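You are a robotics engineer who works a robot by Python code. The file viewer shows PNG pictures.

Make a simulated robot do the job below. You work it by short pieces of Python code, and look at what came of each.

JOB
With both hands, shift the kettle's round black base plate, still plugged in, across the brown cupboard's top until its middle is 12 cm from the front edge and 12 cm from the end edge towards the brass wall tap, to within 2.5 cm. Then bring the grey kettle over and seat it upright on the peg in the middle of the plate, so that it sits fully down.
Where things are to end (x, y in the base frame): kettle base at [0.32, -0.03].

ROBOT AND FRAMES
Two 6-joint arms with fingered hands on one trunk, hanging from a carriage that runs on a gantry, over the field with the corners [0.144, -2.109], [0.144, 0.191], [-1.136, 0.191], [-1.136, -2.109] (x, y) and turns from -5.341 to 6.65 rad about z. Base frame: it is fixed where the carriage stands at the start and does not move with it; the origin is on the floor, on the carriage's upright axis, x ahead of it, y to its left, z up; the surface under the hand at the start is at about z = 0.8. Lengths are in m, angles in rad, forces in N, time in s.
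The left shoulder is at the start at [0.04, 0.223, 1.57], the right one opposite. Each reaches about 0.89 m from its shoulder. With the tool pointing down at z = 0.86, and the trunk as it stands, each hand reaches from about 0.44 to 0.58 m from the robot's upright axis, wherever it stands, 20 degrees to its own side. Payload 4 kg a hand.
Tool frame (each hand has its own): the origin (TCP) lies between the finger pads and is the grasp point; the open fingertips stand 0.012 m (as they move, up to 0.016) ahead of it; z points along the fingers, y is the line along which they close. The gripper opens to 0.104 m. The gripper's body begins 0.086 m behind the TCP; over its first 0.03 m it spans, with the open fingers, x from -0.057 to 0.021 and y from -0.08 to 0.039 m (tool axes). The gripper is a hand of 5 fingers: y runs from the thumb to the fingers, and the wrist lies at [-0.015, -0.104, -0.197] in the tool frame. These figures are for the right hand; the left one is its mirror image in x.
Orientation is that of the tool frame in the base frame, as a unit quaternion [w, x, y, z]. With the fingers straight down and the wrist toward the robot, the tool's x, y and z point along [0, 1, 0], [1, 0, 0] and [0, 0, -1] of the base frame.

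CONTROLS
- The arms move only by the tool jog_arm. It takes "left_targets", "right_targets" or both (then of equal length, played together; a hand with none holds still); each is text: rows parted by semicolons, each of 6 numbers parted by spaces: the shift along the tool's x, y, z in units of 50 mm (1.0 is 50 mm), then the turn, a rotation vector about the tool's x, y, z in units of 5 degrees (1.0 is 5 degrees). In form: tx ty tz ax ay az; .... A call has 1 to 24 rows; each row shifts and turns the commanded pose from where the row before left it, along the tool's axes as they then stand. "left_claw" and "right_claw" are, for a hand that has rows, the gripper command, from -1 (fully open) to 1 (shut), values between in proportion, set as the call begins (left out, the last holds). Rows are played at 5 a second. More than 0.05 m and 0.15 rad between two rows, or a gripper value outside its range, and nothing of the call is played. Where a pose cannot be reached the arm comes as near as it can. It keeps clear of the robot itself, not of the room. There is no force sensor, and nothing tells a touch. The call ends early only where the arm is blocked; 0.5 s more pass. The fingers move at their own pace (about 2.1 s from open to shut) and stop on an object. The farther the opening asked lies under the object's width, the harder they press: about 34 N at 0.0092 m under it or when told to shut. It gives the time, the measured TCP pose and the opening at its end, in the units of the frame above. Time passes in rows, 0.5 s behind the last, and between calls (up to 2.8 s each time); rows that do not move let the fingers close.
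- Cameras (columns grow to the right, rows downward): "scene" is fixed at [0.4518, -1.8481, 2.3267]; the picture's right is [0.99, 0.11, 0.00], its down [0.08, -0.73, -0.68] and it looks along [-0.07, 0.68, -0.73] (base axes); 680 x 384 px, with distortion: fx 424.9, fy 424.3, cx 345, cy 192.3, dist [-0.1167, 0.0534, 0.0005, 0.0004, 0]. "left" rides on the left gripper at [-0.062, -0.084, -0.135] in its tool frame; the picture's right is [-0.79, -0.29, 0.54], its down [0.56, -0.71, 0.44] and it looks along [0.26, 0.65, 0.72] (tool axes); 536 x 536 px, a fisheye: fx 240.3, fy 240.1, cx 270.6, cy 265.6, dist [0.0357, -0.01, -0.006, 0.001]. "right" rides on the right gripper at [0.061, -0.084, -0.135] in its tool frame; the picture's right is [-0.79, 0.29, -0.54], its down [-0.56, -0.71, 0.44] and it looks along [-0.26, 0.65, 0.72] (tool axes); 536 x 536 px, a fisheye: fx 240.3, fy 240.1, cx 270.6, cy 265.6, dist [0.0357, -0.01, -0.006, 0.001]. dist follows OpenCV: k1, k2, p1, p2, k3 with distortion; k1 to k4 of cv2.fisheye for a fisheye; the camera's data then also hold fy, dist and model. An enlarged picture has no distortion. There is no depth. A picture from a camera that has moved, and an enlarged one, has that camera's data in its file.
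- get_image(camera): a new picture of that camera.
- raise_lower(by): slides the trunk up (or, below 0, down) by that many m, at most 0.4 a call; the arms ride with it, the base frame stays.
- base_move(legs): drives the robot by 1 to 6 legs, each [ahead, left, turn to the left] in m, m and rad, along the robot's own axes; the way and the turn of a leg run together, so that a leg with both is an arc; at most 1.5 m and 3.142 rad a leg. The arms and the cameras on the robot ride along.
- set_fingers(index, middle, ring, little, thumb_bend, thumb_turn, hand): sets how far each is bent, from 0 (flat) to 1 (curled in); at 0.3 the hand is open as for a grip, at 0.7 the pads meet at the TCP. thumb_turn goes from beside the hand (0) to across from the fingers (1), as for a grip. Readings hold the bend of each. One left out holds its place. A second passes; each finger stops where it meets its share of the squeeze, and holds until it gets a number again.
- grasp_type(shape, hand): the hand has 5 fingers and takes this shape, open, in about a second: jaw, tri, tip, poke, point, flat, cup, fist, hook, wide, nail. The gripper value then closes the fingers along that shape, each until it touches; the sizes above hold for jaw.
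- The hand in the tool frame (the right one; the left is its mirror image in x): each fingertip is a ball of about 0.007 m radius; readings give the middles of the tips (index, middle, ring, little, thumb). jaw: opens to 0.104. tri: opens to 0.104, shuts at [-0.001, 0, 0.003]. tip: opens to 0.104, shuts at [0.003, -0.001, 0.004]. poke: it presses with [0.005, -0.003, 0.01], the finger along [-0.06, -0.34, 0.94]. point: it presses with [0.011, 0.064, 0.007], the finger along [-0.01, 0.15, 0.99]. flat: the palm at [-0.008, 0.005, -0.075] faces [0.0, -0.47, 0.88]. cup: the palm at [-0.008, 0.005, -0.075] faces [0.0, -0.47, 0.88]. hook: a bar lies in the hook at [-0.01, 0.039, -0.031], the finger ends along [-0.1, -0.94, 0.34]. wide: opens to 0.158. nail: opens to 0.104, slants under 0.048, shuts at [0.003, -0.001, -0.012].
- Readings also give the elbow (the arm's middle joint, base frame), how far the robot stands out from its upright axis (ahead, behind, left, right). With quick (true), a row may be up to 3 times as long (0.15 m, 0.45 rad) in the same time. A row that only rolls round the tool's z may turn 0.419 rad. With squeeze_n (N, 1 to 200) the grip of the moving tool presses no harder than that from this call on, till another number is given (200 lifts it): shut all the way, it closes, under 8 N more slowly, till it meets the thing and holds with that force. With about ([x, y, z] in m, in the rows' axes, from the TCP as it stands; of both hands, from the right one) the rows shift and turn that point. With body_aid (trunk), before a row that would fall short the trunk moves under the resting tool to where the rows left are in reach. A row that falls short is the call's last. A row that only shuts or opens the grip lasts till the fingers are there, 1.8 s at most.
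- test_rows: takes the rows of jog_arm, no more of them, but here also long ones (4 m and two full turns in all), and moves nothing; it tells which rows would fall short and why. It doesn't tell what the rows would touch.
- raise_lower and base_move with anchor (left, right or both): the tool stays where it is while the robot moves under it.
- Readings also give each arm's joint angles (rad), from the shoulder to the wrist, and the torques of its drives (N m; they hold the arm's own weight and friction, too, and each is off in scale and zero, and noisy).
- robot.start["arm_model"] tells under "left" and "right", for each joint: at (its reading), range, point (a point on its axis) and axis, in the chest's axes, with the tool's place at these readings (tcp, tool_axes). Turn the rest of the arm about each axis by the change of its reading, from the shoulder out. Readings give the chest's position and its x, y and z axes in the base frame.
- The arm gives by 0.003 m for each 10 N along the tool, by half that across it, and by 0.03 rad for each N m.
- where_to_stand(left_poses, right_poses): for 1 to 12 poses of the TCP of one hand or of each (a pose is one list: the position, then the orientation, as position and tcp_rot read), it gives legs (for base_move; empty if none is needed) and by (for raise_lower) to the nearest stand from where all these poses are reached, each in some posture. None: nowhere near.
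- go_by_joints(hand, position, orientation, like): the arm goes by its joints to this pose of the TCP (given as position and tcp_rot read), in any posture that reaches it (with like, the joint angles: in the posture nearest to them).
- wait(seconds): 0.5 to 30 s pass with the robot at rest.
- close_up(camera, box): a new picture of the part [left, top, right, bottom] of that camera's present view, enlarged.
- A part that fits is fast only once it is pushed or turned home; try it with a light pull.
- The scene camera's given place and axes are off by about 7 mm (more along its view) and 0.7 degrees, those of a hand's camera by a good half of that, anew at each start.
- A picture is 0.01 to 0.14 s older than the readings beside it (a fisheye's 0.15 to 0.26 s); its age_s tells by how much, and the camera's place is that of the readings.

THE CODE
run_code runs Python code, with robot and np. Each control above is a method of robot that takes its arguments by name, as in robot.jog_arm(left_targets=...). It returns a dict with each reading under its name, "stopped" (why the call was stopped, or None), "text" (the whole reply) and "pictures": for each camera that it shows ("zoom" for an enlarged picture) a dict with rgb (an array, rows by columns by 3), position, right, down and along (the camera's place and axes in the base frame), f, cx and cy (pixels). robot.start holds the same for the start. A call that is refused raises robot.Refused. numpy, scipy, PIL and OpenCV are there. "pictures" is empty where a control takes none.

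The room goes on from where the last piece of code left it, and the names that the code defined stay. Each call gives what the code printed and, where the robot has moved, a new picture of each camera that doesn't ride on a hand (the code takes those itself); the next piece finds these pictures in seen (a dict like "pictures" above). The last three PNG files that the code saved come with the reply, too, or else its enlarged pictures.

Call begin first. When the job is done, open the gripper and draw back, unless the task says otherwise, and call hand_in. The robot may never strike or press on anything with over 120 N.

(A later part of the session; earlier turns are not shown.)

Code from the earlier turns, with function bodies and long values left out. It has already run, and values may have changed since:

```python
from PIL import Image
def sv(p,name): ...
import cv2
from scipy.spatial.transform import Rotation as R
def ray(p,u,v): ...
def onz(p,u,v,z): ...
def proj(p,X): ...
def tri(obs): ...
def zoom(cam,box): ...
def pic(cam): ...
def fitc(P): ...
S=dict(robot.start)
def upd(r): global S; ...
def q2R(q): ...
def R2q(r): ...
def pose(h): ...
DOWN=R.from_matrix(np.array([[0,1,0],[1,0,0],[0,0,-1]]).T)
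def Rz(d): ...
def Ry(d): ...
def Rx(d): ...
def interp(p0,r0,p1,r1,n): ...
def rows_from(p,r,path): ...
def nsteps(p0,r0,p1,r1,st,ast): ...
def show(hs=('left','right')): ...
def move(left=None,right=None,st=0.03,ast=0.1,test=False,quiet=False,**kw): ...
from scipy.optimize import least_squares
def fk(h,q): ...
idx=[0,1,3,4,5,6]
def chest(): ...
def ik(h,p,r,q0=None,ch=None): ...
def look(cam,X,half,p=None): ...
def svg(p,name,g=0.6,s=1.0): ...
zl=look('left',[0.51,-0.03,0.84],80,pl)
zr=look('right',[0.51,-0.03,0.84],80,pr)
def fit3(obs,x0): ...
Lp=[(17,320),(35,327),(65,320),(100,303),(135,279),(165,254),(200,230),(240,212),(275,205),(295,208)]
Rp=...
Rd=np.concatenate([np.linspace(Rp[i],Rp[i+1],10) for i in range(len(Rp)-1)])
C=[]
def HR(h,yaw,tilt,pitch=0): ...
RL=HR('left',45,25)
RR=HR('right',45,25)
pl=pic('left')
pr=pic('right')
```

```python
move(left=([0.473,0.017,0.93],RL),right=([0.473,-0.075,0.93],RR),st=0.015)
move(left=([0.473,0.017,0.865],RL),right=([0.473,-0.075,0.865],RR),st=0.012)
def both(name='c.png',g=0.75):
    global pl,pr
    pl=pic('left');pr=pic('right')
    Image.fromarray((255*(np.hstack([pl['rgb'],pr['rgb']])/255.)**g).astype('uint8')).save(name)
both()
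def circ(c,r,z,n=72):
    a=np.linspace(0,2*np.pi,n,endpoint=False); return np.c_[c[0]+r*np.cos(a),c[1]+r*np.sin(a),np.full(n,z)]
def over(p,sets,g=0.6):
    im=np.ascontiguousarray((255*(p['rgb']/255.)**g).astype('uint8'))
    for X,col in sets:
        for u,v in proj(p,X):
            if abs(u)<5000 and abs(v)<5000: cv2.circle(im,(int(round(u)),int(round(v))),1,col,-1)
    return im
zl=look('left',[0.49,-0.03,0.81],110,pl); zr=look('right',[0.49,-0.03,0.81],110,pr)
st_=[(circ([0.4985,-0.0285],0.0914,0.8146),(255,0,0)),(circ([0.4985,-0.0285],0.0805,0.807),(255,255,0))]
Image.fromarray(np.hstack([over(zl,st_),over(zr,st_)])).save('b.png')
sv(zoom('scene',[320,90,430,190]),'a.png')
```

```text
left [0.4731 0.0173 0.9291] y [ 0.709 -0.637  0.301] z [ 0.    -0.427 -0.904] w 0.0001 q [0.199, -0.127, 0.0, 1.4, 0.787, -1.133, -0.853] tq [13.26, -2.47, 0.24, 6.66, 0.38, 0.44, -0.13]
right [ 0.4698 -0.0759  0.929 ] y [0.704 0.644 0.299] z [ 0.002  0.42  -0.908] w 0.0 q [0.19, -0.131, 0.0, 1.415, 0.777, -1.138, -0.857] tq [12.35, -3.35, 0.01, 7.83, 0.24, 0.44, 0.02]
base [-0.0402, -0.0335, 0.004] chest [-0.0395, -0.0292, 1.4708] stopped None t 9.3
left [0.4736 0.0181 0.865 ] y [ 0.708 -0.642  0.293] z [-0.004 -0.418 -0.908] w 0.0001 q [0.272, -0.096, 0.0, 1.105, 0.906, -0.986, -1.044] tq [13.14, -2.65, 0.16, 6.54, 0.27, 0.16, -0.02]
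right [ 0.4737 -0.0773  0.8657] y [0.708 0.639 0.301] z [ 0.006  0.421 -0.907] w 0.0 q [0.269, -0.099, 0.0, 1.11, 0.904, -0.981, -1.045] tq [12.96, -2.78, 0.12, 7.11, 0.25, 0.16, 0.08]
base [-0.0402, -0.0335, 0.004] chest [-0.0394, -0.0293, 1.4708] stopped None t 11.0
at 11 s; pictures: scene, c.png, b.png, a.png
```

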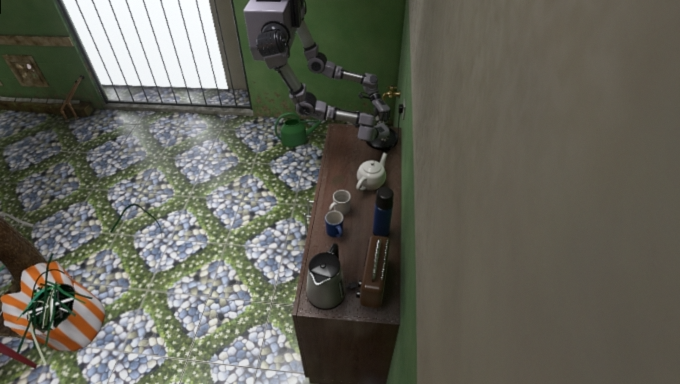

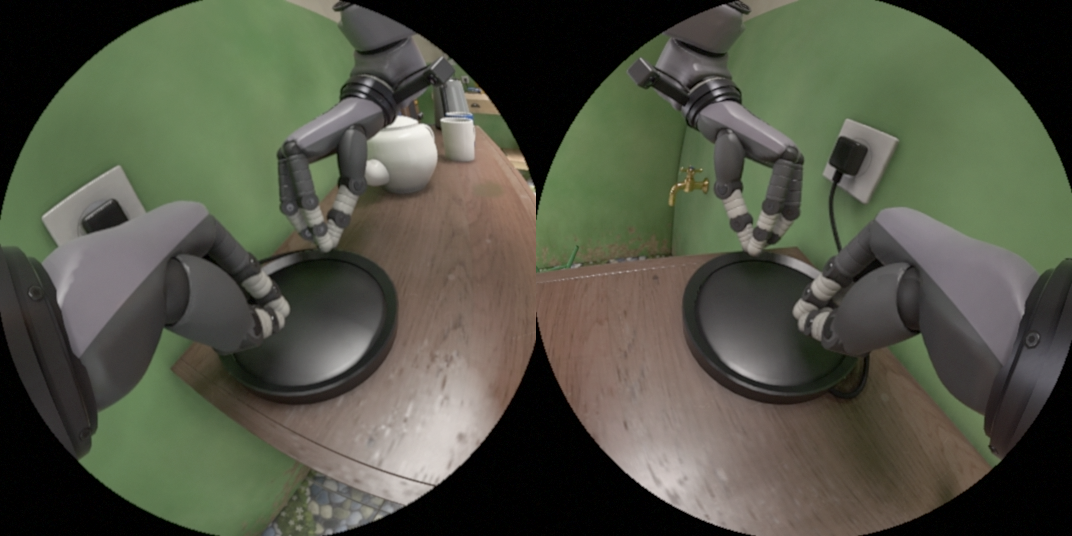

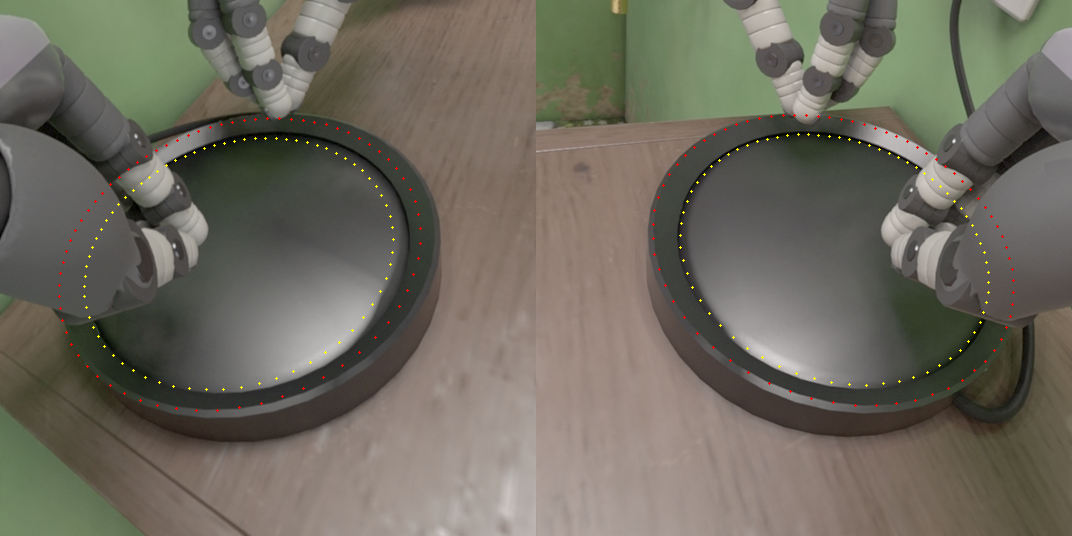

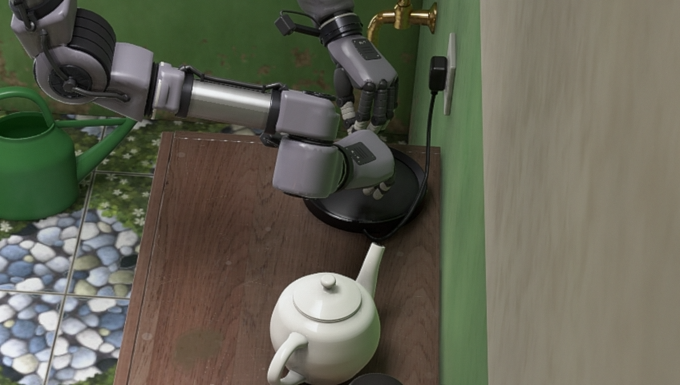

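```python
print('rim',fit3([(zl,[(439,240),(425,185),(385,140),(330,118),(270,114),(200,125),(430,290),(400,335),(350,375),(290,403),(220,415),(150,408)]),(zr,[(112,225),(129,175),(174,133),(254,114),(334,125),(125,280),(160,335),(220,378),(300,402),(380,403),(440,375)])],[0.5,-0.03,0.82,0.09]))
def tips(h):
    p,r=pose(h); return p+r.apply(np.array(S[h+'_fingertips']))
def rel(left=None,right=None,**k):
    a={}
    for h,d in(('left',left),('right',right)):
        if d is not None: a[h]=(pose(h)[0]+np.array(d),pose(h)[1])
    return move(**a,**k)
def brief(hs=('left','right')):
    print(' | '.join('%s %s tipz %s tq %s'%(h[0],pose(h)[0].round(4),tips(h)[:,2].round(3),np.array(S[h+'_joint torques'])[idx].round(1)) for h in hs))
brief()
rel([-0.003,-0.002,-0.028],[-0.003,0.002,-0.029],st=0.007,quiet=True); brief()
for i in range(5):
    rel([0,0,-0.002],[0,0,-0.002],quiet=True); brief()
```

```text
rim (array([ 0.4956, -0.0295,  0.8169,  0.0927]), np.float64(0.0034))
l [0.4736 0.0181 0.865 ] tipz [0.864 0.86  0.858 0.864 0.862] tq [13.1 -2.6  6.5  0.3  0.2 -0. ] | r [ 0.4737 -0.0773  0.8657] tipz [0.866 0.86  0.86  0.865 0.863] tq [13.  -2.8  7.1  0.2  0.2  0.1]
l [0.4714 0.0137 0.8356] tipz [0.834 0.831 0.829 0.834 0.833] tq [14.  -2.5  6.4  0.3  0.2 -0. ] | r [ 0.4713 -0.0747  0.8385] tipz [0.839 0.833 0.832 0.838 0.835] tq [14.  -2.2  6.9  0.3  0.1  0.1]
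l [0.4697 0.0139 0.8346] tipz [0.833 0.83  0.828 0.834 0.832] tq [14.  -1.7  6.3  0.3  0.  -0.1] | r [ 0.472  -0.0724  0.8354] tipz [0.836 0.83  0.829 0.835 0.832] tq [14.2 -3.1  6.7  0.3  0.   0.1]
l [0.4699 0.0142 0.832 ] tipz [0.831 0.827 0.825 0.831 0.829] tq [14.5 -1.8  6.1  0.4  0.1 -0.1] | r [ 0.4705 -0.0745  0.8325] tipz [0.833 0.827 0.826 0.832 0.829] tq [14.4 -2.1  6.5  0.5  0.   0. ]
l [0.4709 0.0144 0.8315] tipz [0.83  0.827 0.825 0.831 0.829] tq [12.7 -0.7  5.5 -0.2  0.4 -0.2] | r [ 0.4701 -0.0741  0.8308] tipz [0.831 0.825 0.825 0.83  0.828] tq [13.3 -2.2  6.8  0.2  0.   0.1]
l [0.4724 0.0139 0.8297] tipz [0.828 0.825 0.823 0.829 0.827] tq [11.9  0.3  4.8 -0.5  0.7 -0.2] | r [ 0.471  -0.0737  0.8302] tipz [0.831 0.825 0.823 0.829 0.827] tq [12.7 -2.   5.3  0.   0.  -0. ]
l [0.4719 0.0133 0.8306] tipz [0.829 0.826 0.824 0.83  0.828] tq [11.1  1.5  4.  -0.9  1.  -0.3] | r [ 0.472  -0.0731  0.8317] tipz [0.832 0.826 0.825 0.831 0.829] tq [11.6 -0.6  4.2 -0.6  0.5 -0.1]
at 15 s; pictures: scene
```

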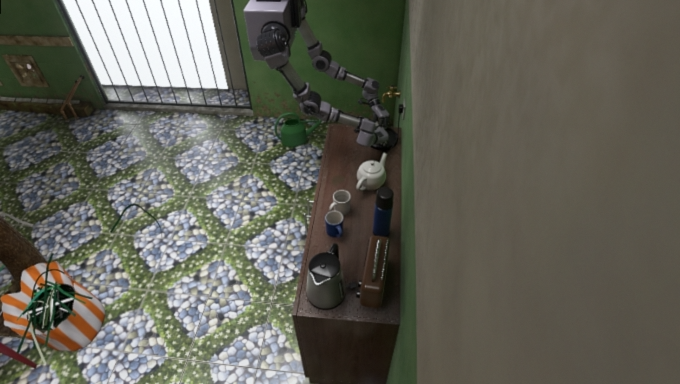

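```python
rel([-0.04,0,0],[-0.04,0,0],st=0.005,quiet=True); brief()
both()
zl=look('left',[0.46,-0.03,0.81],110,pl); zr=look('right',[0.46,-0.03,0.81],110,pr)
st_=[(circ([0.4556,-0.0295],0.0927,0.8169),(255,0,0))]
Image.fromarray(np.hstack([over(zl,st_),over(zr,st_)])).save('b.png')
sv(zoom('scene',[340,100,420,170]),'a.png')
```

```text
l [0.4347 0.0158 0.8307] tipz [0.829 0.826 0.825 0.83  0.828] tq [ 6.3 -2.2  3.3 -0.3 -0.7  0. ] | r [ 0.4367 -0.0736  0.8315] tipz [0.832 0.826 0.825 0.831 0.828] tq [ 8.7 -1.8  4.4 -0.2 -0.2  0.1]
at 17 s; pictures: scene, c.png, b.png, a.png
```

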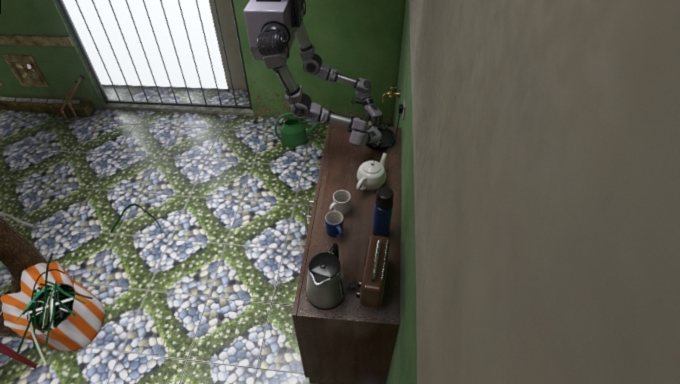

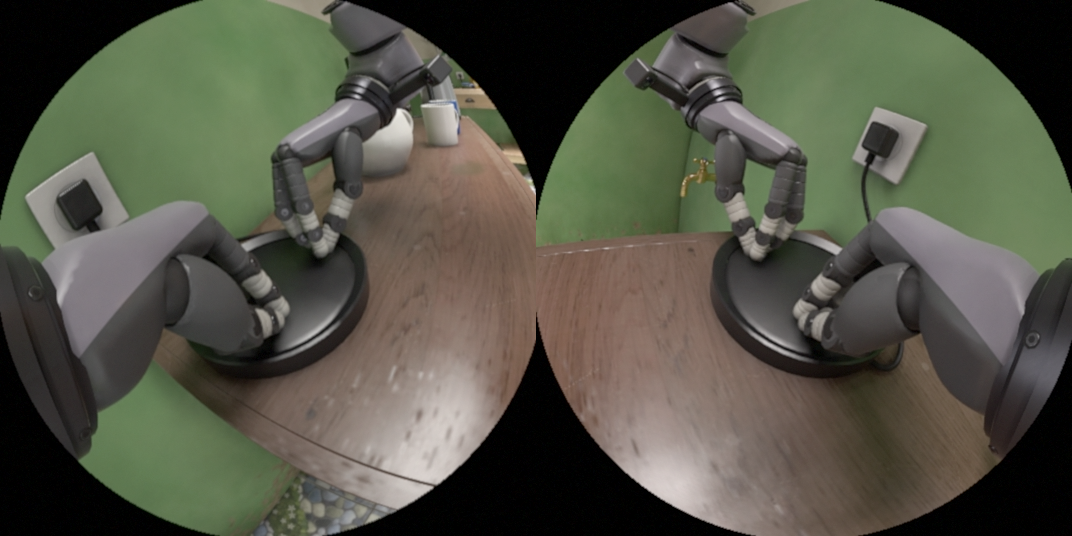

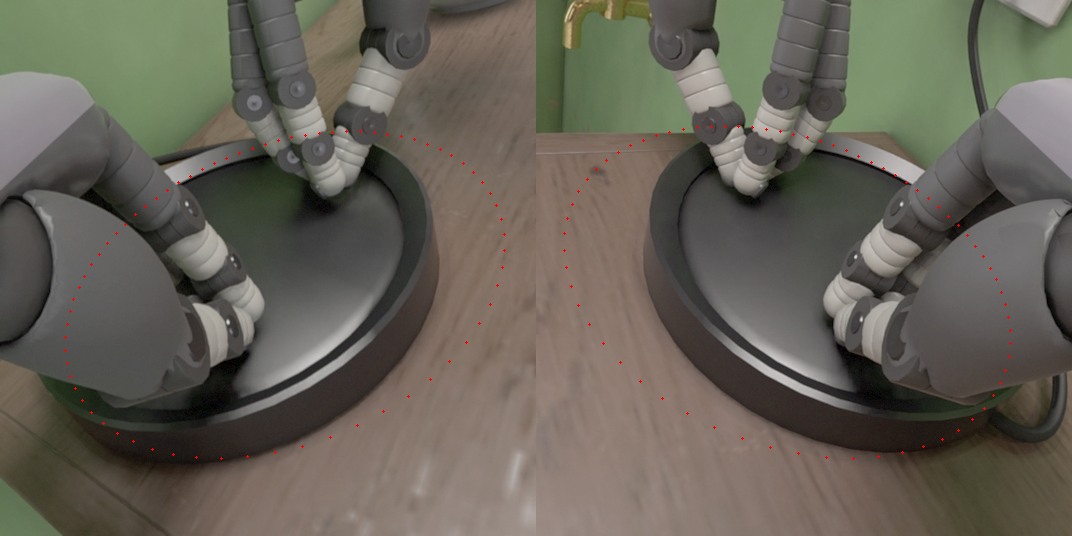

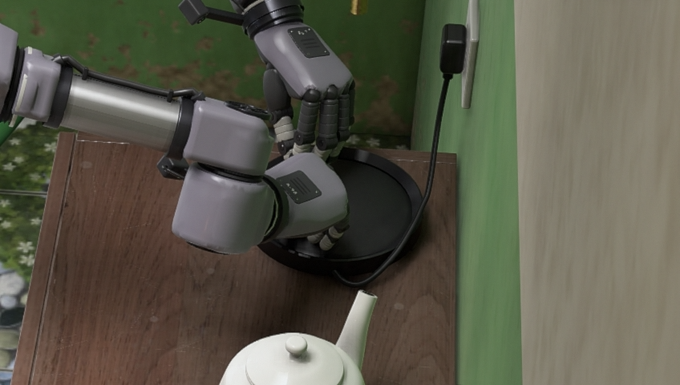

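```python
obs=[(zl,[(434,235),(422,185),(395,153),(415,295),(370,345),(300,392),(230,418),(150,428),(90,420),(240,142),(190,158)]),(zr,[(114,215),(125,175),(160,145),(125,268),(165,325),(230,380),(300,408),(380,418),(440,412),(330,143),(380,168)])]
print('rim',fit3(obs,[0.5,-0.03,0.82,0.09]))
print('bottom',fit3([(zl,[(438,275),(420,325),(380,375),(320,425),(260,450),(190,460),(120,450)]),(zr,[(108,265),(125,320),(170,378),(230,420),(300,445),(370,452),(430,438)])],[0.5,-0.03,0.80,0.09]))
print(tips('left').round(3),tips('right').round(3))
a=look('left',tips('right')[4],30); b=look('right',tips('left')[4],30)
Image.fromarray(np.hstack([over(a,[(tips('right'),(255,0,0))]),over(b,[(tips('left'),(255,0,0))])])).save('b.png')
```

```text
rim (array([ 0.4824, -0.0292,  0.8163,  0.0936]), np.float64(0.0039))
bottom (array([ 0.4828, -0.0283,  0.7961,  0.0935]), np.float64(0.0025))
[[0.434 0.008 0.829]
 [0.444 0.019 0.826]
 [0.457 0.028 0.825]
 [0.469 0.046 0.83 ]
 [0.434 0.017 0.828]] [[ 0.435 -0.065  0.832]
 [ 0.446 -0.077  0.826]
 [ 0.458 -0.087  0.825]
 [ 0.471 -0.104  0.831]
 [ 0.435 -0.075  0.828]]
at 17 s; pictures: b.png
```

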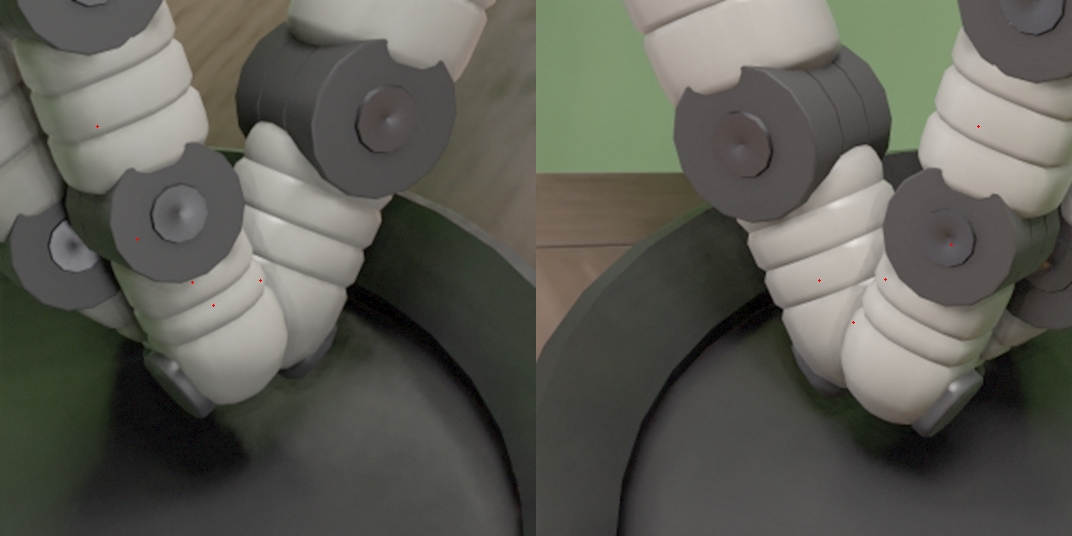

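```python
rel([-0.04,0,0],[-0.04,0,0],st=0.005,quiet=True); brief()
both()
zl=look('left',[0.44,-0.03,0.81],110,pl); zr=look('right',[0.44,-0.03,0.81],110,pr)
st_=[(circ([0.45,-0.0295],0.0935,0.8163),(255,0,0))]
Image.fromarray(np.hstack([over(zl,st_),over(zr,st_)])).save('b.png')
sv(zoom('scene',[340,100,420,170]),'a.png')
```

```text
l [0.3947 0.0148 0.8309] tipz [0.829 0.826 0.825 0.83  0.828] tq [ 5.4 -2.5  4.1 -0.2 -0.5 -0. ] | r [ 0.397  -0.0734  0.8319] tipz [0.833 0.827 0.825 0.831 0.829] tq [ 6.2 -2.4  4.2 -0.3 -0.4  0.1]
at 19 s; pictures: scene, c.png, b.png, a.png
```

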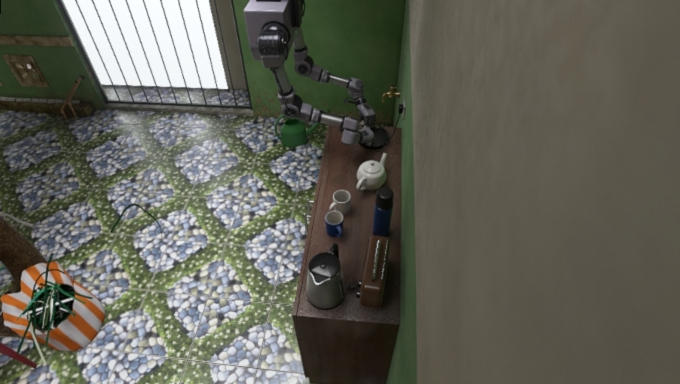

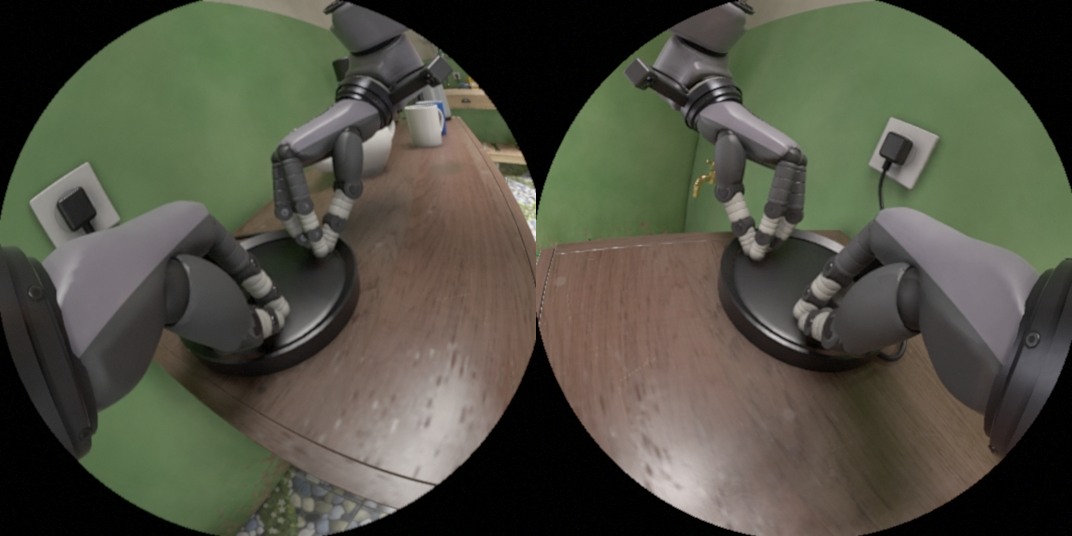

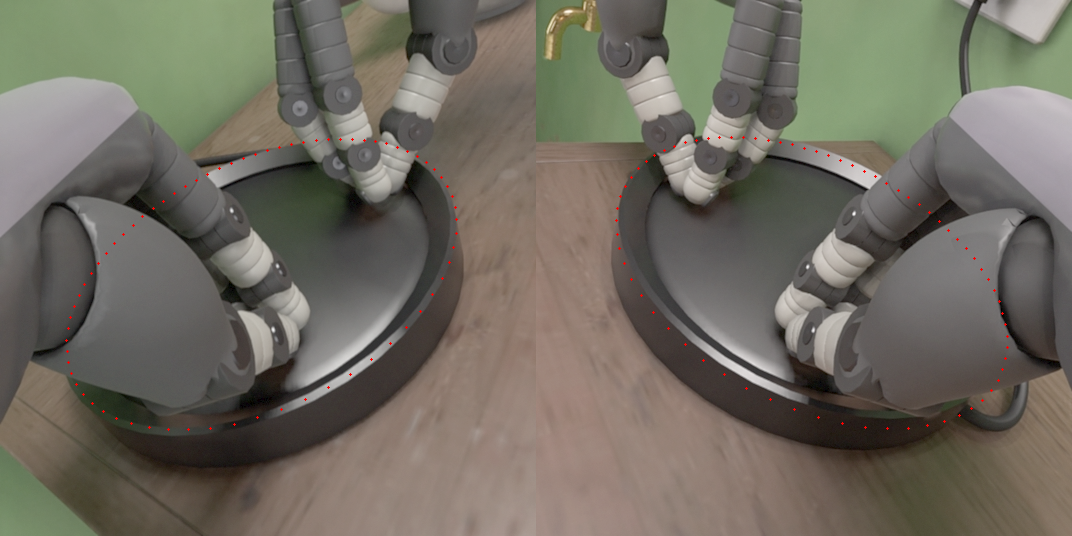

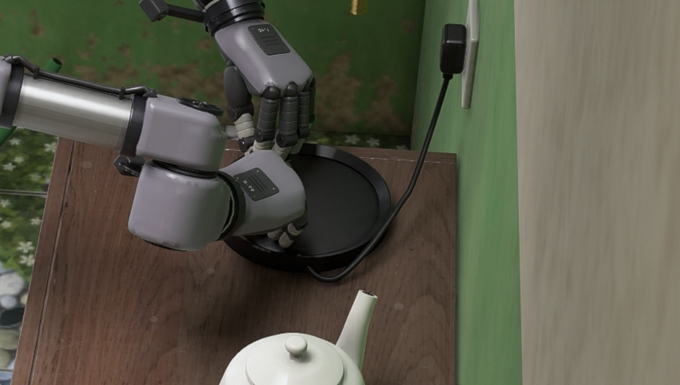

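```python
rel([0.004,0,0.006],[0.004,0,0.006],st=0.004,quiet=True); brief()
move(left=([0.43,0.06,0.93],RL),right=([0.40,-0.12,0.93],RR),st=0.015,quiet=True); brief()
both()
zl=look('left',[0.47,-0.03,0.81],110,pl); zr=look('right',[0.47,-0.03,0.81],110,pr)
st_=[(circ([0.45,-0.0295],0.0935,0.8163),(255,0,0))]
Image.fromarray(np.hstack([over(zl,st_),over(zr,st_)])).save('b.png')
zs=zoom('scene',[340,100,420,170]); sv(zs,'a.png')
```

```text
l [0.3948 0.0149 0.8324] tipz [0.831 0.828 0.826 0.831 0.83 ] tq [10.  -1.8  6.1  0.4  0.1 -0. ] | r [ 0.3967 -0.0735  0.8345] tipz [0.835 0.829 0.827 0.834 0.831] tq [ 9.9 -3.   6.4  0.4  0.1  0. ]
l [0.4289 0.0594 0.9315] tipz [0.93  0.927 0.925 0.93  0.929] tq [10.6 -1.   6.8  0.4  0.5 -0.1] | r [ 0.3992 -0.1205  0.9311] tipz [0.932 0.926 0.923 0.93  0.928] tq [ 9.3 -0.8  7.2  0.4  0.4  0. ]
at 22 s; pictures: scene, c.png, b.png, a.png
```

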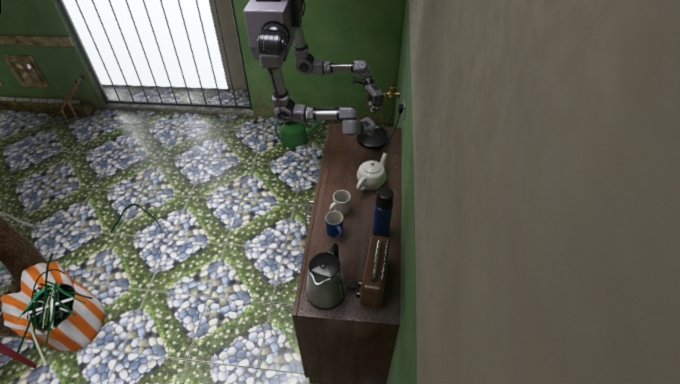

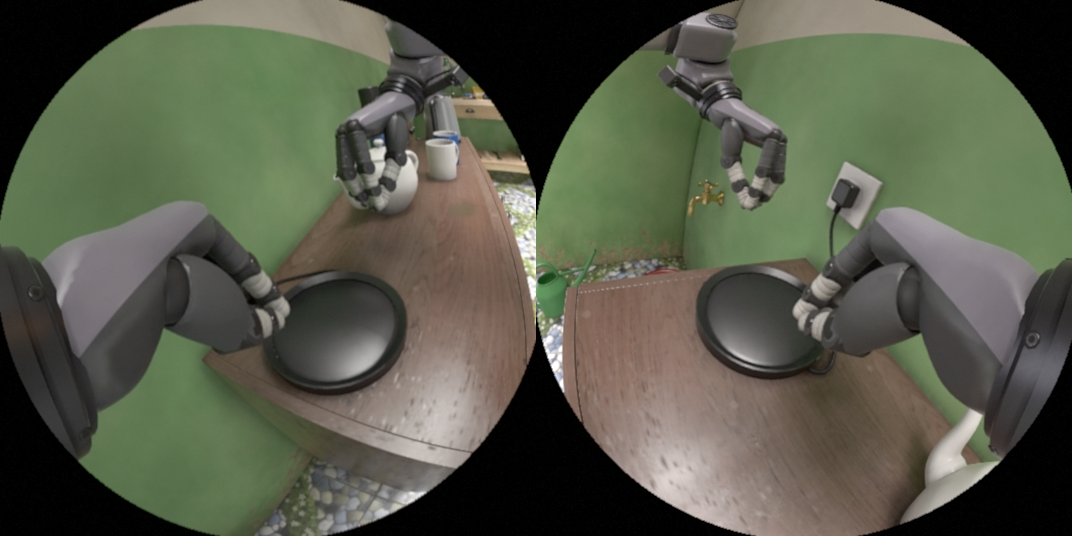

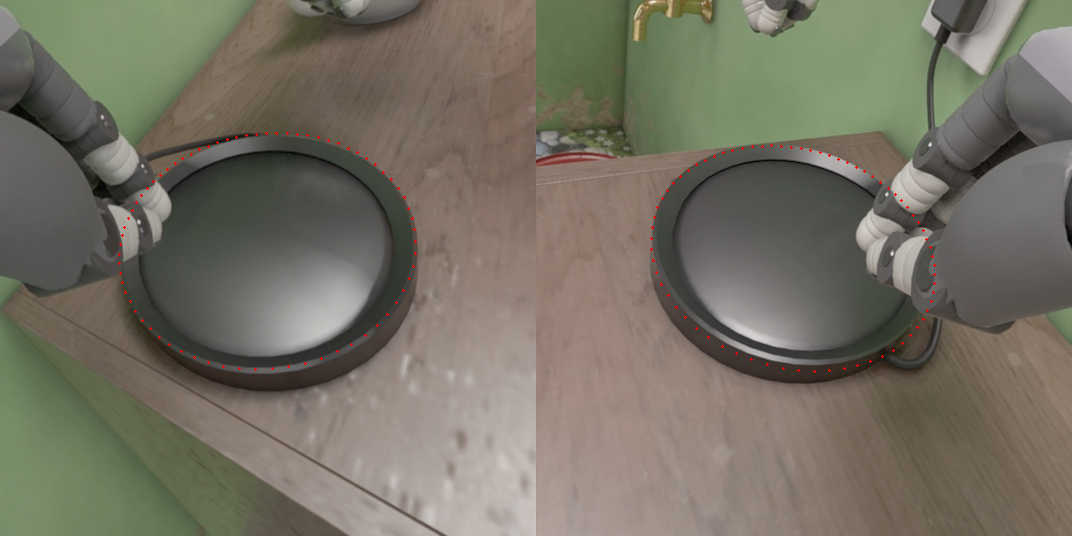

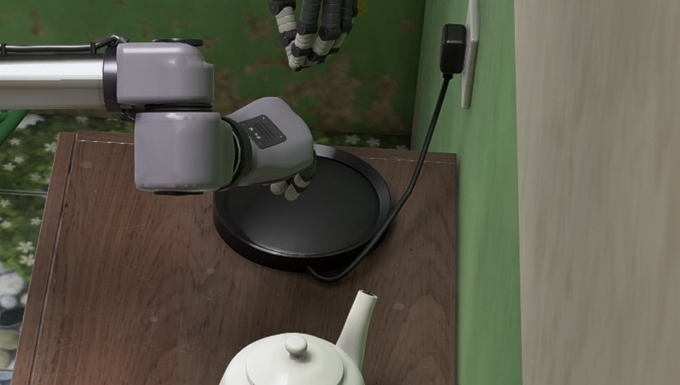

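```python
def tcp_for(h,Rm,c,phi,gap,zlow):
    T=Rm.apply(np.array(S[h+'_fingertips'])); u=np.array([np.cos(np.radians(phi)),np.sin(np.radians(phi))])
    off=T[[0,1,4]].mean(0)[:2]
    for rr in np.arange(0.16,0.05,-0.0002):
        p=np.array(c)+u*rr-off
        if np.linalg.norm(p+T[:,:2]-np.array(c),axis=1).min()-0.007-0.0925<=gap: break
    return np.r_[p,zlow-T[:,2].min()]
RL2=HR('left',25,15);RR2=HR('right',25,15)
C=np.array([0.451,-0.028])
a=tcp_for('left',RL2,C,55,0.012,0.87); b=tcp_for('right',RR2,C,-125,0.012,0.87); print(a,b)
for h,p,Rm in(('left',a,RL2),('right',b,RR2)):
    print(ik(h,p-[0,0,0.06],Rm)[:2],ik(h,p-[0,0,0.06],Rm)[2][[3,5,6]], Rm.apply(np.array(S[h+'_fingertips'])).round(3))
r=move(left=(a,RL2),right=(b,RR2),test=True)
for phi in (75,95,115):
    a2=tcp_for('left',RL2,C-[0.02,0],phi,0,0.81); b2=tcp_for('right',RR2,C-[0.02,0],phi-180,0,0.81)
    print(phi,a2.round(3),b2.round(3),ik('left',a2,RL2)[:2],ik('right',b2,RR2)[:2],ik('right',b2,RR2)[2][5])
```

```text
[0.51682149 0.06880427 0.87541526] [ 0.38135277 -0.12476807  0.87694546]
(array([ 0.404, -0.114,  0.   ,  0.797,  0.619, -0.651, -0.738]), 0.0) [[0.163 0.155 1.169]
 [0.429 0.176 0.991]
 [0.459 0.151 0.952]] [[ 0.001 -0.008 -0.003]
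 [ 0.007  0.007 -0.005]
 [ 0.014  0.021 -0.005]
 [ 0.022  0.04   0.002]
 [-0.001  0.001 -0.002]]
(array([-0.071, -0.166,  0.   ,  1.406,  0.494, -0.788, -0.673]), 0.0) [[ 0.007 -0.195  1.13 ]
 [ 0.293 -0.232  0.992]
 [ 0.323 -0.207  0.954]] [[ 0.002  0.009 -0.001]
 [ 0.006 -0.007 -0.005]
 [ 0.014 -0.021 -0.007]
 [ 0.023 -0.04   0.002]
 [-0.002 -0.001 -0.003]]
right hand would fall short: row 4 (row 4: the arm would meet the robot's body; short by 0.004 m and 0.035 rad; another posture of the arm reaches the last pose; with body_aid the robot looks for a place from which the rows are in reach)
left fingertips at the last pose, as now bent (base frame): [[0.518, 0.062, 0.872], [0.523, 0.077, 0.869], [0.532, 0.091, 0.869], [0.54, 0.109, 0.876], [0.516, 0.071, 0.872]]
right fingertips at the last pose, as now bent (base frame): [[0.382, -0.116, 0.875], [0.388, -0.131, 0.872], [0.396, -0.145, 0.87], [0.404, -0.164, 0.878], [0.38, -0.125, 0.874]]
75 [0.457 0.075 0.815] [ 0.401 -0.132  0.817] (array([ 0.164, -0.122,  0.   ,  1.136,  0.548, -0.746, -0.675]), 0.0) (array([-0.013, -0.143,  0.   ,  1.349,  0.514, -0.786, -0.667]), 0.0) [ 0.313 -0.239  0.992]
95 [0.42  0.079 0.815] [ 0.438 -0.136  0.817] (array([ 0.044, -0.126,  0.   ,  1.283,  0.535, -0.776, -0.67 ]), 0.0) (array([ 0.101, -0.124,  0.   ,  1.22 ,  0.537, -0.767, -0.667]), 0.0) [ 0.35  -0.242  0.992]
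115 [0.384 0.068 0.815] [ 0.474 -0.125  0.817] (array([-0.061, -0.161,  0.   ,  1.392,  0.501, -0.783, -0.675]), 0.0) (array([ 0.225, -0.134,  0.   ,  1.058,  0.54 , -0.724, -0.674]), 0.0) [ 0.386 -0.232  0.992]
at 22 s; pictures: scene
```

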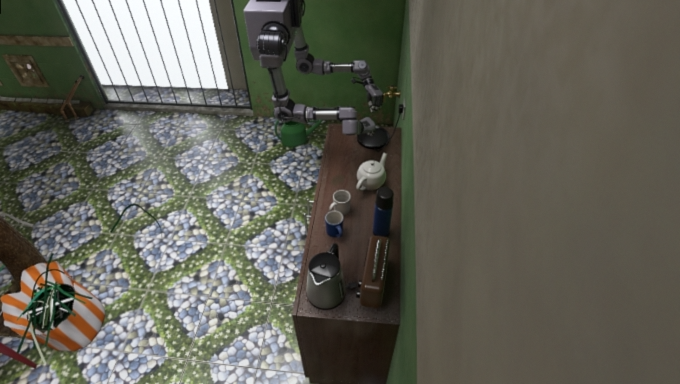

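```python
RL2=HR('left',35,20);RR2=HR('right',35,20)
a=tcp_for('left',RL2,C,62,0.010,0.87); b=tcp_for('right',RR2,C,-118,0.010,0.87); print(a,b)
r=move(left=(a,RL2),right=(b,RR2),test=True)
if 'every row' in r['text']:
    move(left=(a,RL2),right=(b,RR2),st=0.012,ast=0.05,quiet=True); brief()
    move(left=(a-[0,0,0.045],RL2),right=(b-[0,0,0.045],RR2),st=0.008,quiet=True); brief()
    both()
    zs=zoom('scene',[340,100,420,170]); sv(zs,'a.png')
    zl=look('left',[0.45,-0.03,0.81],110,pl); zr=look('right',[0.45,-0.03,0.81],110,pr)
    st_=[(circ(C,0.0935,0.8163),(255,0,0))]
    Image.fromarray(np.hstack([over(zl,st_),over(zr,st_)])).save('b.png')
```

```text
[0.50378821 0.07593528 0.87629619] [ 0.39477213 -0.13058918  0.8778094 ]
every row is in reach
left fingertips at the last pose, as now bent (base frame): [[0.504, 0.069, 0.874], [0.511, 0.082, 0.87], [0.522, 0.095, 0.869], [0.533, 0.112, 0.875], [0.503, 0.078, 0.873]]
right fingertips at the last pose, as now bent (base frame): [[0.394, -0.122, 0.876], [0.403, -0.135, 0.872], [0.413, -0.148, 0.87], [0.424, -0.165, 0.877], [0.394, -0.131, 0.875]]
l [0.5043 0.0772 0.8752] tipz [0.873 0.87  0.869 0.875 0.873] tq [13.4 -1.4  7.   0.   0.4 -0. ] | r [ 0.3954 -0.1302  0.8775] tipz [0.877 0.872 0.87  0.877 0.876] tq [ 8.5 -2.3  7.7  0.   0.3  0. ]
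l [0.5045 0.0758 0.8317] tipz [0.83  0.827 0.825 0.831 0.829] tq [14.2 -0.8  6.5  0.1  0.2 -0.1] | r [ 0.3946 -0.1309  0.8318] tipz [0.832 0.826 0.824 0.832 0.831] tq [ 8.2 -2.1  7.4  0.   0.2  0. ]
at 26 s; pictures: scene, c.png, a.png, b.png
```

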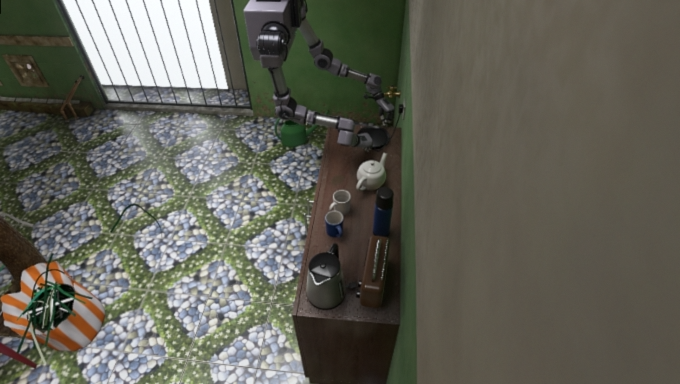

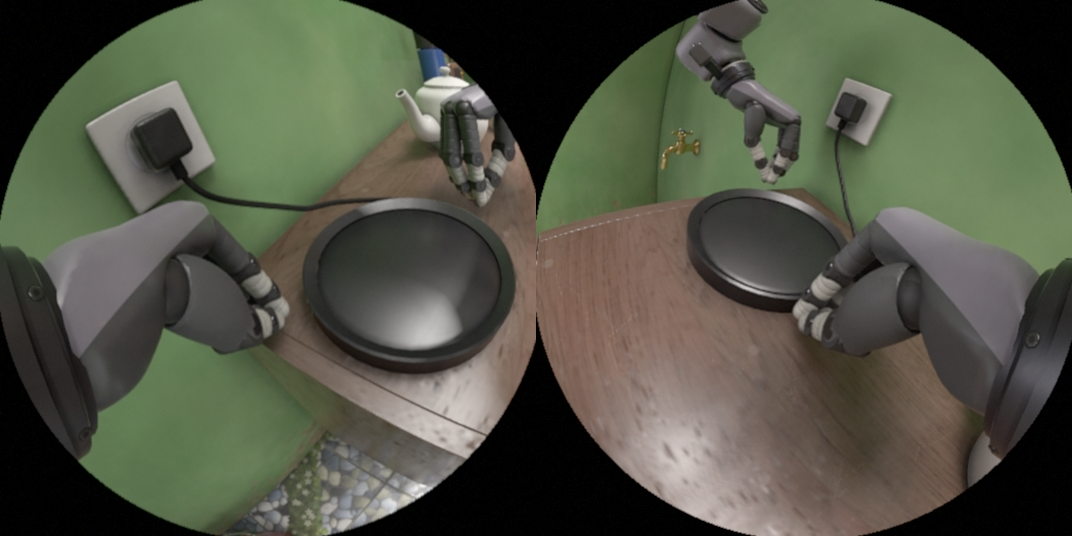

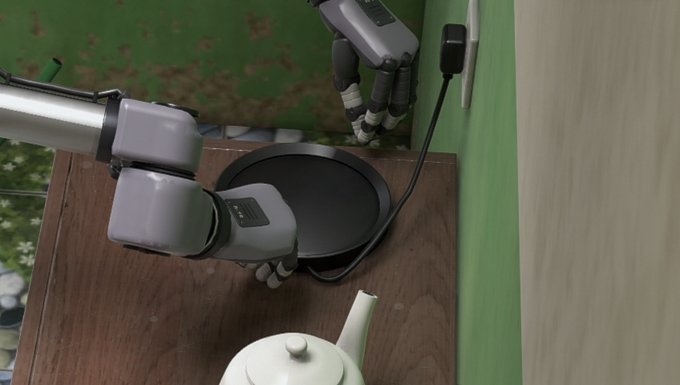

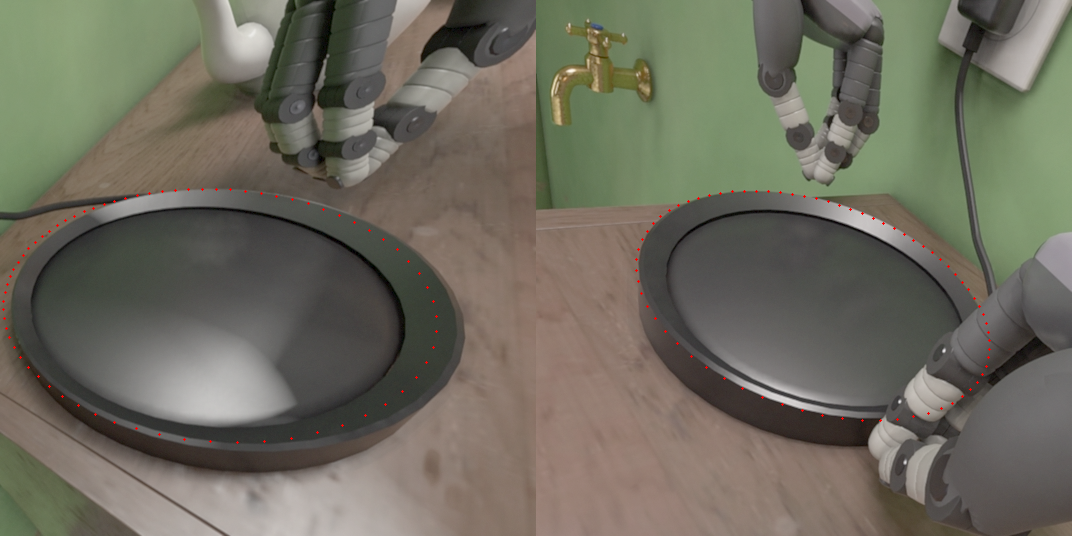

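```python
rel([0,0,-0.010],[0,0,-0.009],st=0.004,quiet=True); brief()
base={h:np.array(S[h+'_joint torques']) for h in('left','right')}
done={'left':False,'right':False}; cz={'left':0,'right':0}
for i in range(7):
    d={h:(None if done[h] else [0,0,-0.0015]) for h in done}
    if all(done.values()): break
    rel(d['left'],d['right'],quiet=True); brief()
    for h in done:
        dt=np.array(S[h+'_joint torques'])-base[h]
        if dt[0]+dt[3]<-1.6: done[h]=True
print(done)
```

```text
l [0.5027 0.0753 0.8231] tipz [0.821 0.818 0.817 0.823 0.821] tq [14.4 -1.2  6.   0.1  0.2 -0. ] | r [ 0.3952 -0.1295  0.8235] tipz [0.823 0.818 0.816 0.823 0.822] tq [ 8.4 -1.4  7.   0.1  0.2  0. ]
l [0.5028 0.0759 0.8203] tipz [0.818 0.816 0.814 0.82  0.818] tq [15.4 -0.6  6.   0.2  0.2 -0.1] | r [ 0.3941 -0.1294  0.8231] tipz [0.823 0.818 0.815 0.823 0.822] tq [ 9.1 -1.4  6.9  0.1  0.2  0. ]
l [0.5043 0.0762 0.8193] tipz [0.817 0.815 0.813 0.819 0.817] tq [14.8 -0.5  6.1  0.2  0.1 -0. ] | r [ 0.3949 -0.1299  0.8214] tipz [0.821 0.816 0.814 0.821 0.82 ] tq [ 8.8 -1.5  7.   0.1  0.2  0.1]
l [0.5053 0.0766 0.8173] tipz [0.815 0.813 0.811 0.817 0.815] tq [15.4 -0.2  6.1  0.2  0.1 -0. ] | r [ 0.3946 -0.1301  0.8186] tipz [0.819 0.813 0.811 0.818 0.817] tq [ 8.4 -2.1  6.9  0.   0.2  0.1]
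l [0.5032 0.0761 0.8158] tipz [0.814 0.811 0.809 0.815 0.813] tq [15.5 -0.2  5.5  0.2  0.2 -0.1] | r [ 0.3933 -0.13    0.8177] tipz [0.818 0.812 0.81  0.818 0.816] tq [ 9.1 -1.5  6.9  0.1  0.2  0. ]
l [0.5024 0.0747 0.8143] tipz [0.812 0.81  0.808 0.814 0.812] tq [15.3 -0.3  5.6  0.1  0.2 -0.1] | r [ 0.3946 -0.1313  0.8157] tipz [0.816 0.81  0.809 0.816 0.814] tq [ 9.  -1.2  6.8  0.   0.3 -0. ]
l [0.5046 0.075  0.813 ] tipz [0.811 0.808 0.806 0.813 0.811] tq [13.8  0.9  4.6 -0.2  0.6 -0.2] | r [ 0.3951 -0.1312  0.8155] tipz [0.815 0.81  0.809 0.815 0.814] tq [ 8.6 -0.9  6.3 -0.2  0.4 -0. ]
l [0.5047 0.0751 0.8129] tipz [0.811 0.808 0.806 0.812 0.81 ] tq [14.   0.4  4.6 -0.2  0.6 -0.2] | r [ 0.3948 -0.1315  0.8149] tipz [0.815 0.809 0.809 0.815 0.814] tq [ 7.1 -0.4  5.1 -0.5  0.2 -0. ]
{'left': True, 'right': True}
at 31 s; pictures: scene
```

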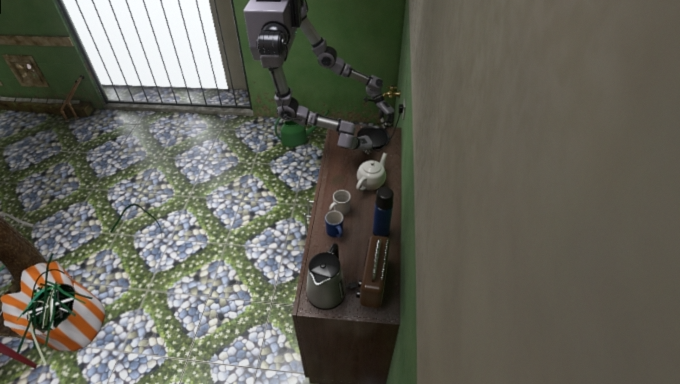

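```python
rel([0,0,0.003],[0,0,0.0038],quiet=True); brief()
u=np.array([np.cos(np.radians(62)),np.sin(np.radians(62)),0])
rel(-u*0.007,u*0.007,st=0.003,quiet=True); brief()
for i in range(3):
    rel(-u*0.002,u*0.002,quiet=True); brief()
both()
zl=look('left',tips('right')[0],40,pl); zr=look('right',tips('left')[0],40,pr)
Image.fromarray(np.hstack([over(zl,[]),over(zr,[])])).save('b.png')
```

```text
l [0.5042 0.0747 0.816 ] tipz [0.814 0.811 0.81  0.816 0.814] tq [14.7 -0.3  6.   0.1  0.1 -0.1] | r [ 0.3938 -0.1301  0.8163] tipz [0.816 0.811 0.809 0.816 0.815] tq [ 9.4 -1.9  6.6  0.2  0.2  0.1]
l [0.5011 0.0688 0.8152] tipz [0.813 0.81  0.809 0.815 0.813] tq [15.  -1.   6.   0.2  0.2 -0.1] | r [ 0.3979 -0.1249  0.8189] tipz [0.819 0.813 0.812 0.819 0.818] tq [ 9.4 -1.7  6.9  0.2  0.2  0. ]
l [0.4992 0.0681 0.8155] tipz [0.813 0.811 0.81  0.815 0.813] tq [14.6 -1.2  6.3  0.1  0.1 -0.1] | r [ 0.3979 -0.1229  0.8162] tipz [0.816 0.811 0.809 0.816 0.815] tq [ 9.2 -2.3  7.2  0.   0.2  0.1]
l [0.499  0.0667 0.8163] tipz [0.814 0.812 0.81  0.816 0.814] tq [14.7 -1.2  5.8  0.3  0.2 -0.1] | r [ 0.3986 -0.1199  0.8157] tipz [0.816 0.81  0.809 0.816 0.814] tq [ 9.2 -2.4  6.7  0.1  0.3  0.1]
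l [0.4983 0.0653 0.8161] tipz [0.814 0.811 0.81  0.816 0.814] tq [14.6 -1.2  5.6  0.1  0.2 -0.1] | r [ 0.4    -0.12    0.8156] tipz [0.816 0.81  0.809 0.815 0.814] tq [ 9.5 -2.8  6.8  0.1  0.2  0. ]
at 34 s; pictures: scene, c.png, b.png
```

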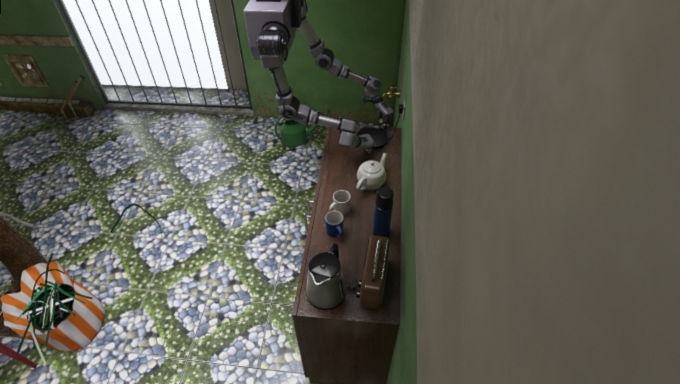

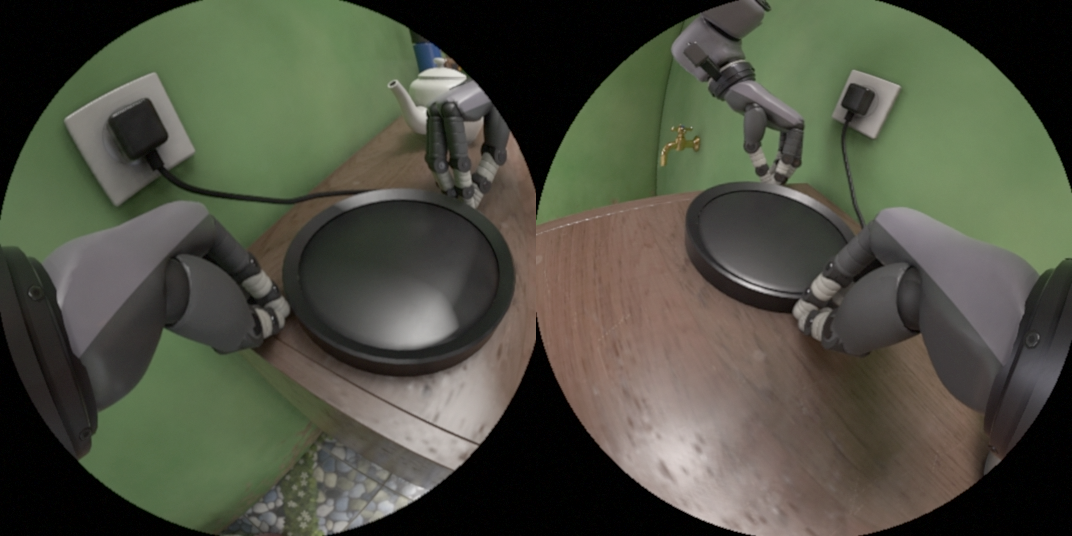

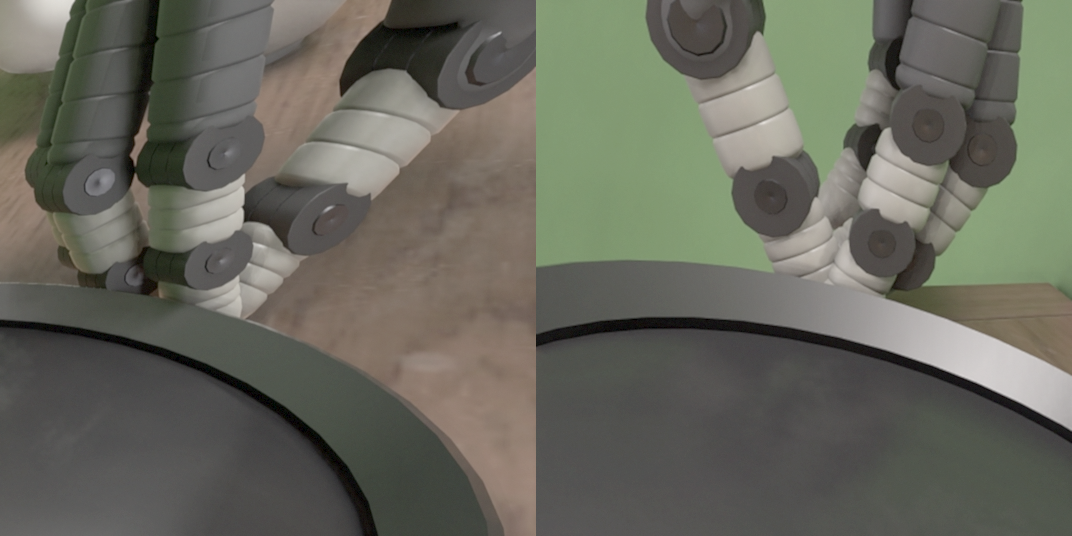

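```python
for i in range(2):
    rel(-u*0.002,u*0.002,quiet=True); brief()
print(tips('left').round(3),tips('right').round(3), np.linalg.norm(tips('left')[0]-tips('right')[0]))
```

```text
l [0.4974 0.0651 0.8164] tipz [0.814 0.812 0.811 0.816 0.814] tq [13.4 -3.5  5.7  0.4 -0.4  0.1] | r [ 0.4021 -0.1188  0.8168] tipz [0.817 0.812 0.81  0.817 0.814] tq [ 9.8 -3.8  7.   0.6  0.2  0.1]
l [0.4959 0.0637 0.817 ] tipz [0.815 0.812 0.811 0.817 0.815] tq [13.  -5.4  5.4  1.  -0.9  0.1] | r [ 0.4017 -0.118   0.8172] tipz [0.817 0.812 0.81  0.817 0.814] tq [10.2 -4.4  7.   1.   0.2  0.1]
[[0.496 0.056 0.815]
 [0.504 0.069 0.812]
 [0.514 0.082 0.811]
 [0.524 0.099 0.817]
 [0.495 0.065 0.815]] [[ 0.402 -0.109  0.817]
 [ 0.408 -0.125  0.812]
 [ 0.42  -0.136  0.81 ]
 [ 0.431 -0.154  0.817]
 [ 0.401 -0.118  0.814]] 0.18985855959895778
at 36 s; pictures: scene
```

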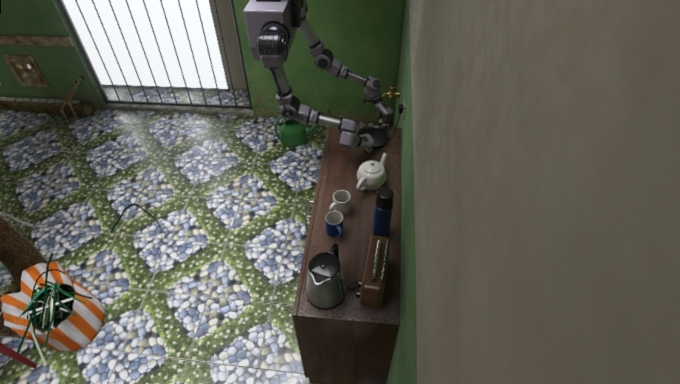

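```python
def turn_plate(deg,shift=(0,0),n=12,squeeze=0.0):
    L=tips('left')[0];Rr=tips('right')[0]; c=(L+Rr)/2; d=(L-Rr)/2; d[2]=0
    a={}
    for h,s in(('left',1),('right',-1)):
        p,r=pose(h); path=[]
        for i in range(1,n+1):
            f=i/n; dd=Rz(deg*f).apply(d)*(1-squeeze*f/np.linalg.norm(d))
            path.append((p+s*(dd-d)+np.r_[shift,0]*f,r))
        a[h+'_targets']=rows_from(p,r,path)
    t=robot.test_rows(**a)
    if 'every row' not in t['text']: print(t['text']); return
    r=upd(robot.jog_arm(**a)); print(r['stopped']); brief()
turn_plate(24,(-0.005,0))
print(np.linalg.norm(tips('left')[0]-tips('right')[0]))
both(); zs=zoom('scene',[340,100,420,170]); sv(zs,'a.png')
```

```text
None
l [0.4529 0.0724 0.8156] tipz [0.814 0.811 0.81  0.815 0.814] tq [11.4 -1.8  5.9  0.4 -0.1 -0.1] | r [ 0.4357 -0.1271  0.8172] tipz [0.815 0.812 0.81  0.817 0.814] tq [12.6 -2.4  6.9  0.5  0.4  0. ]
0.18535918721213063
at 38 s; pictures: scene, c.png, a.png
```

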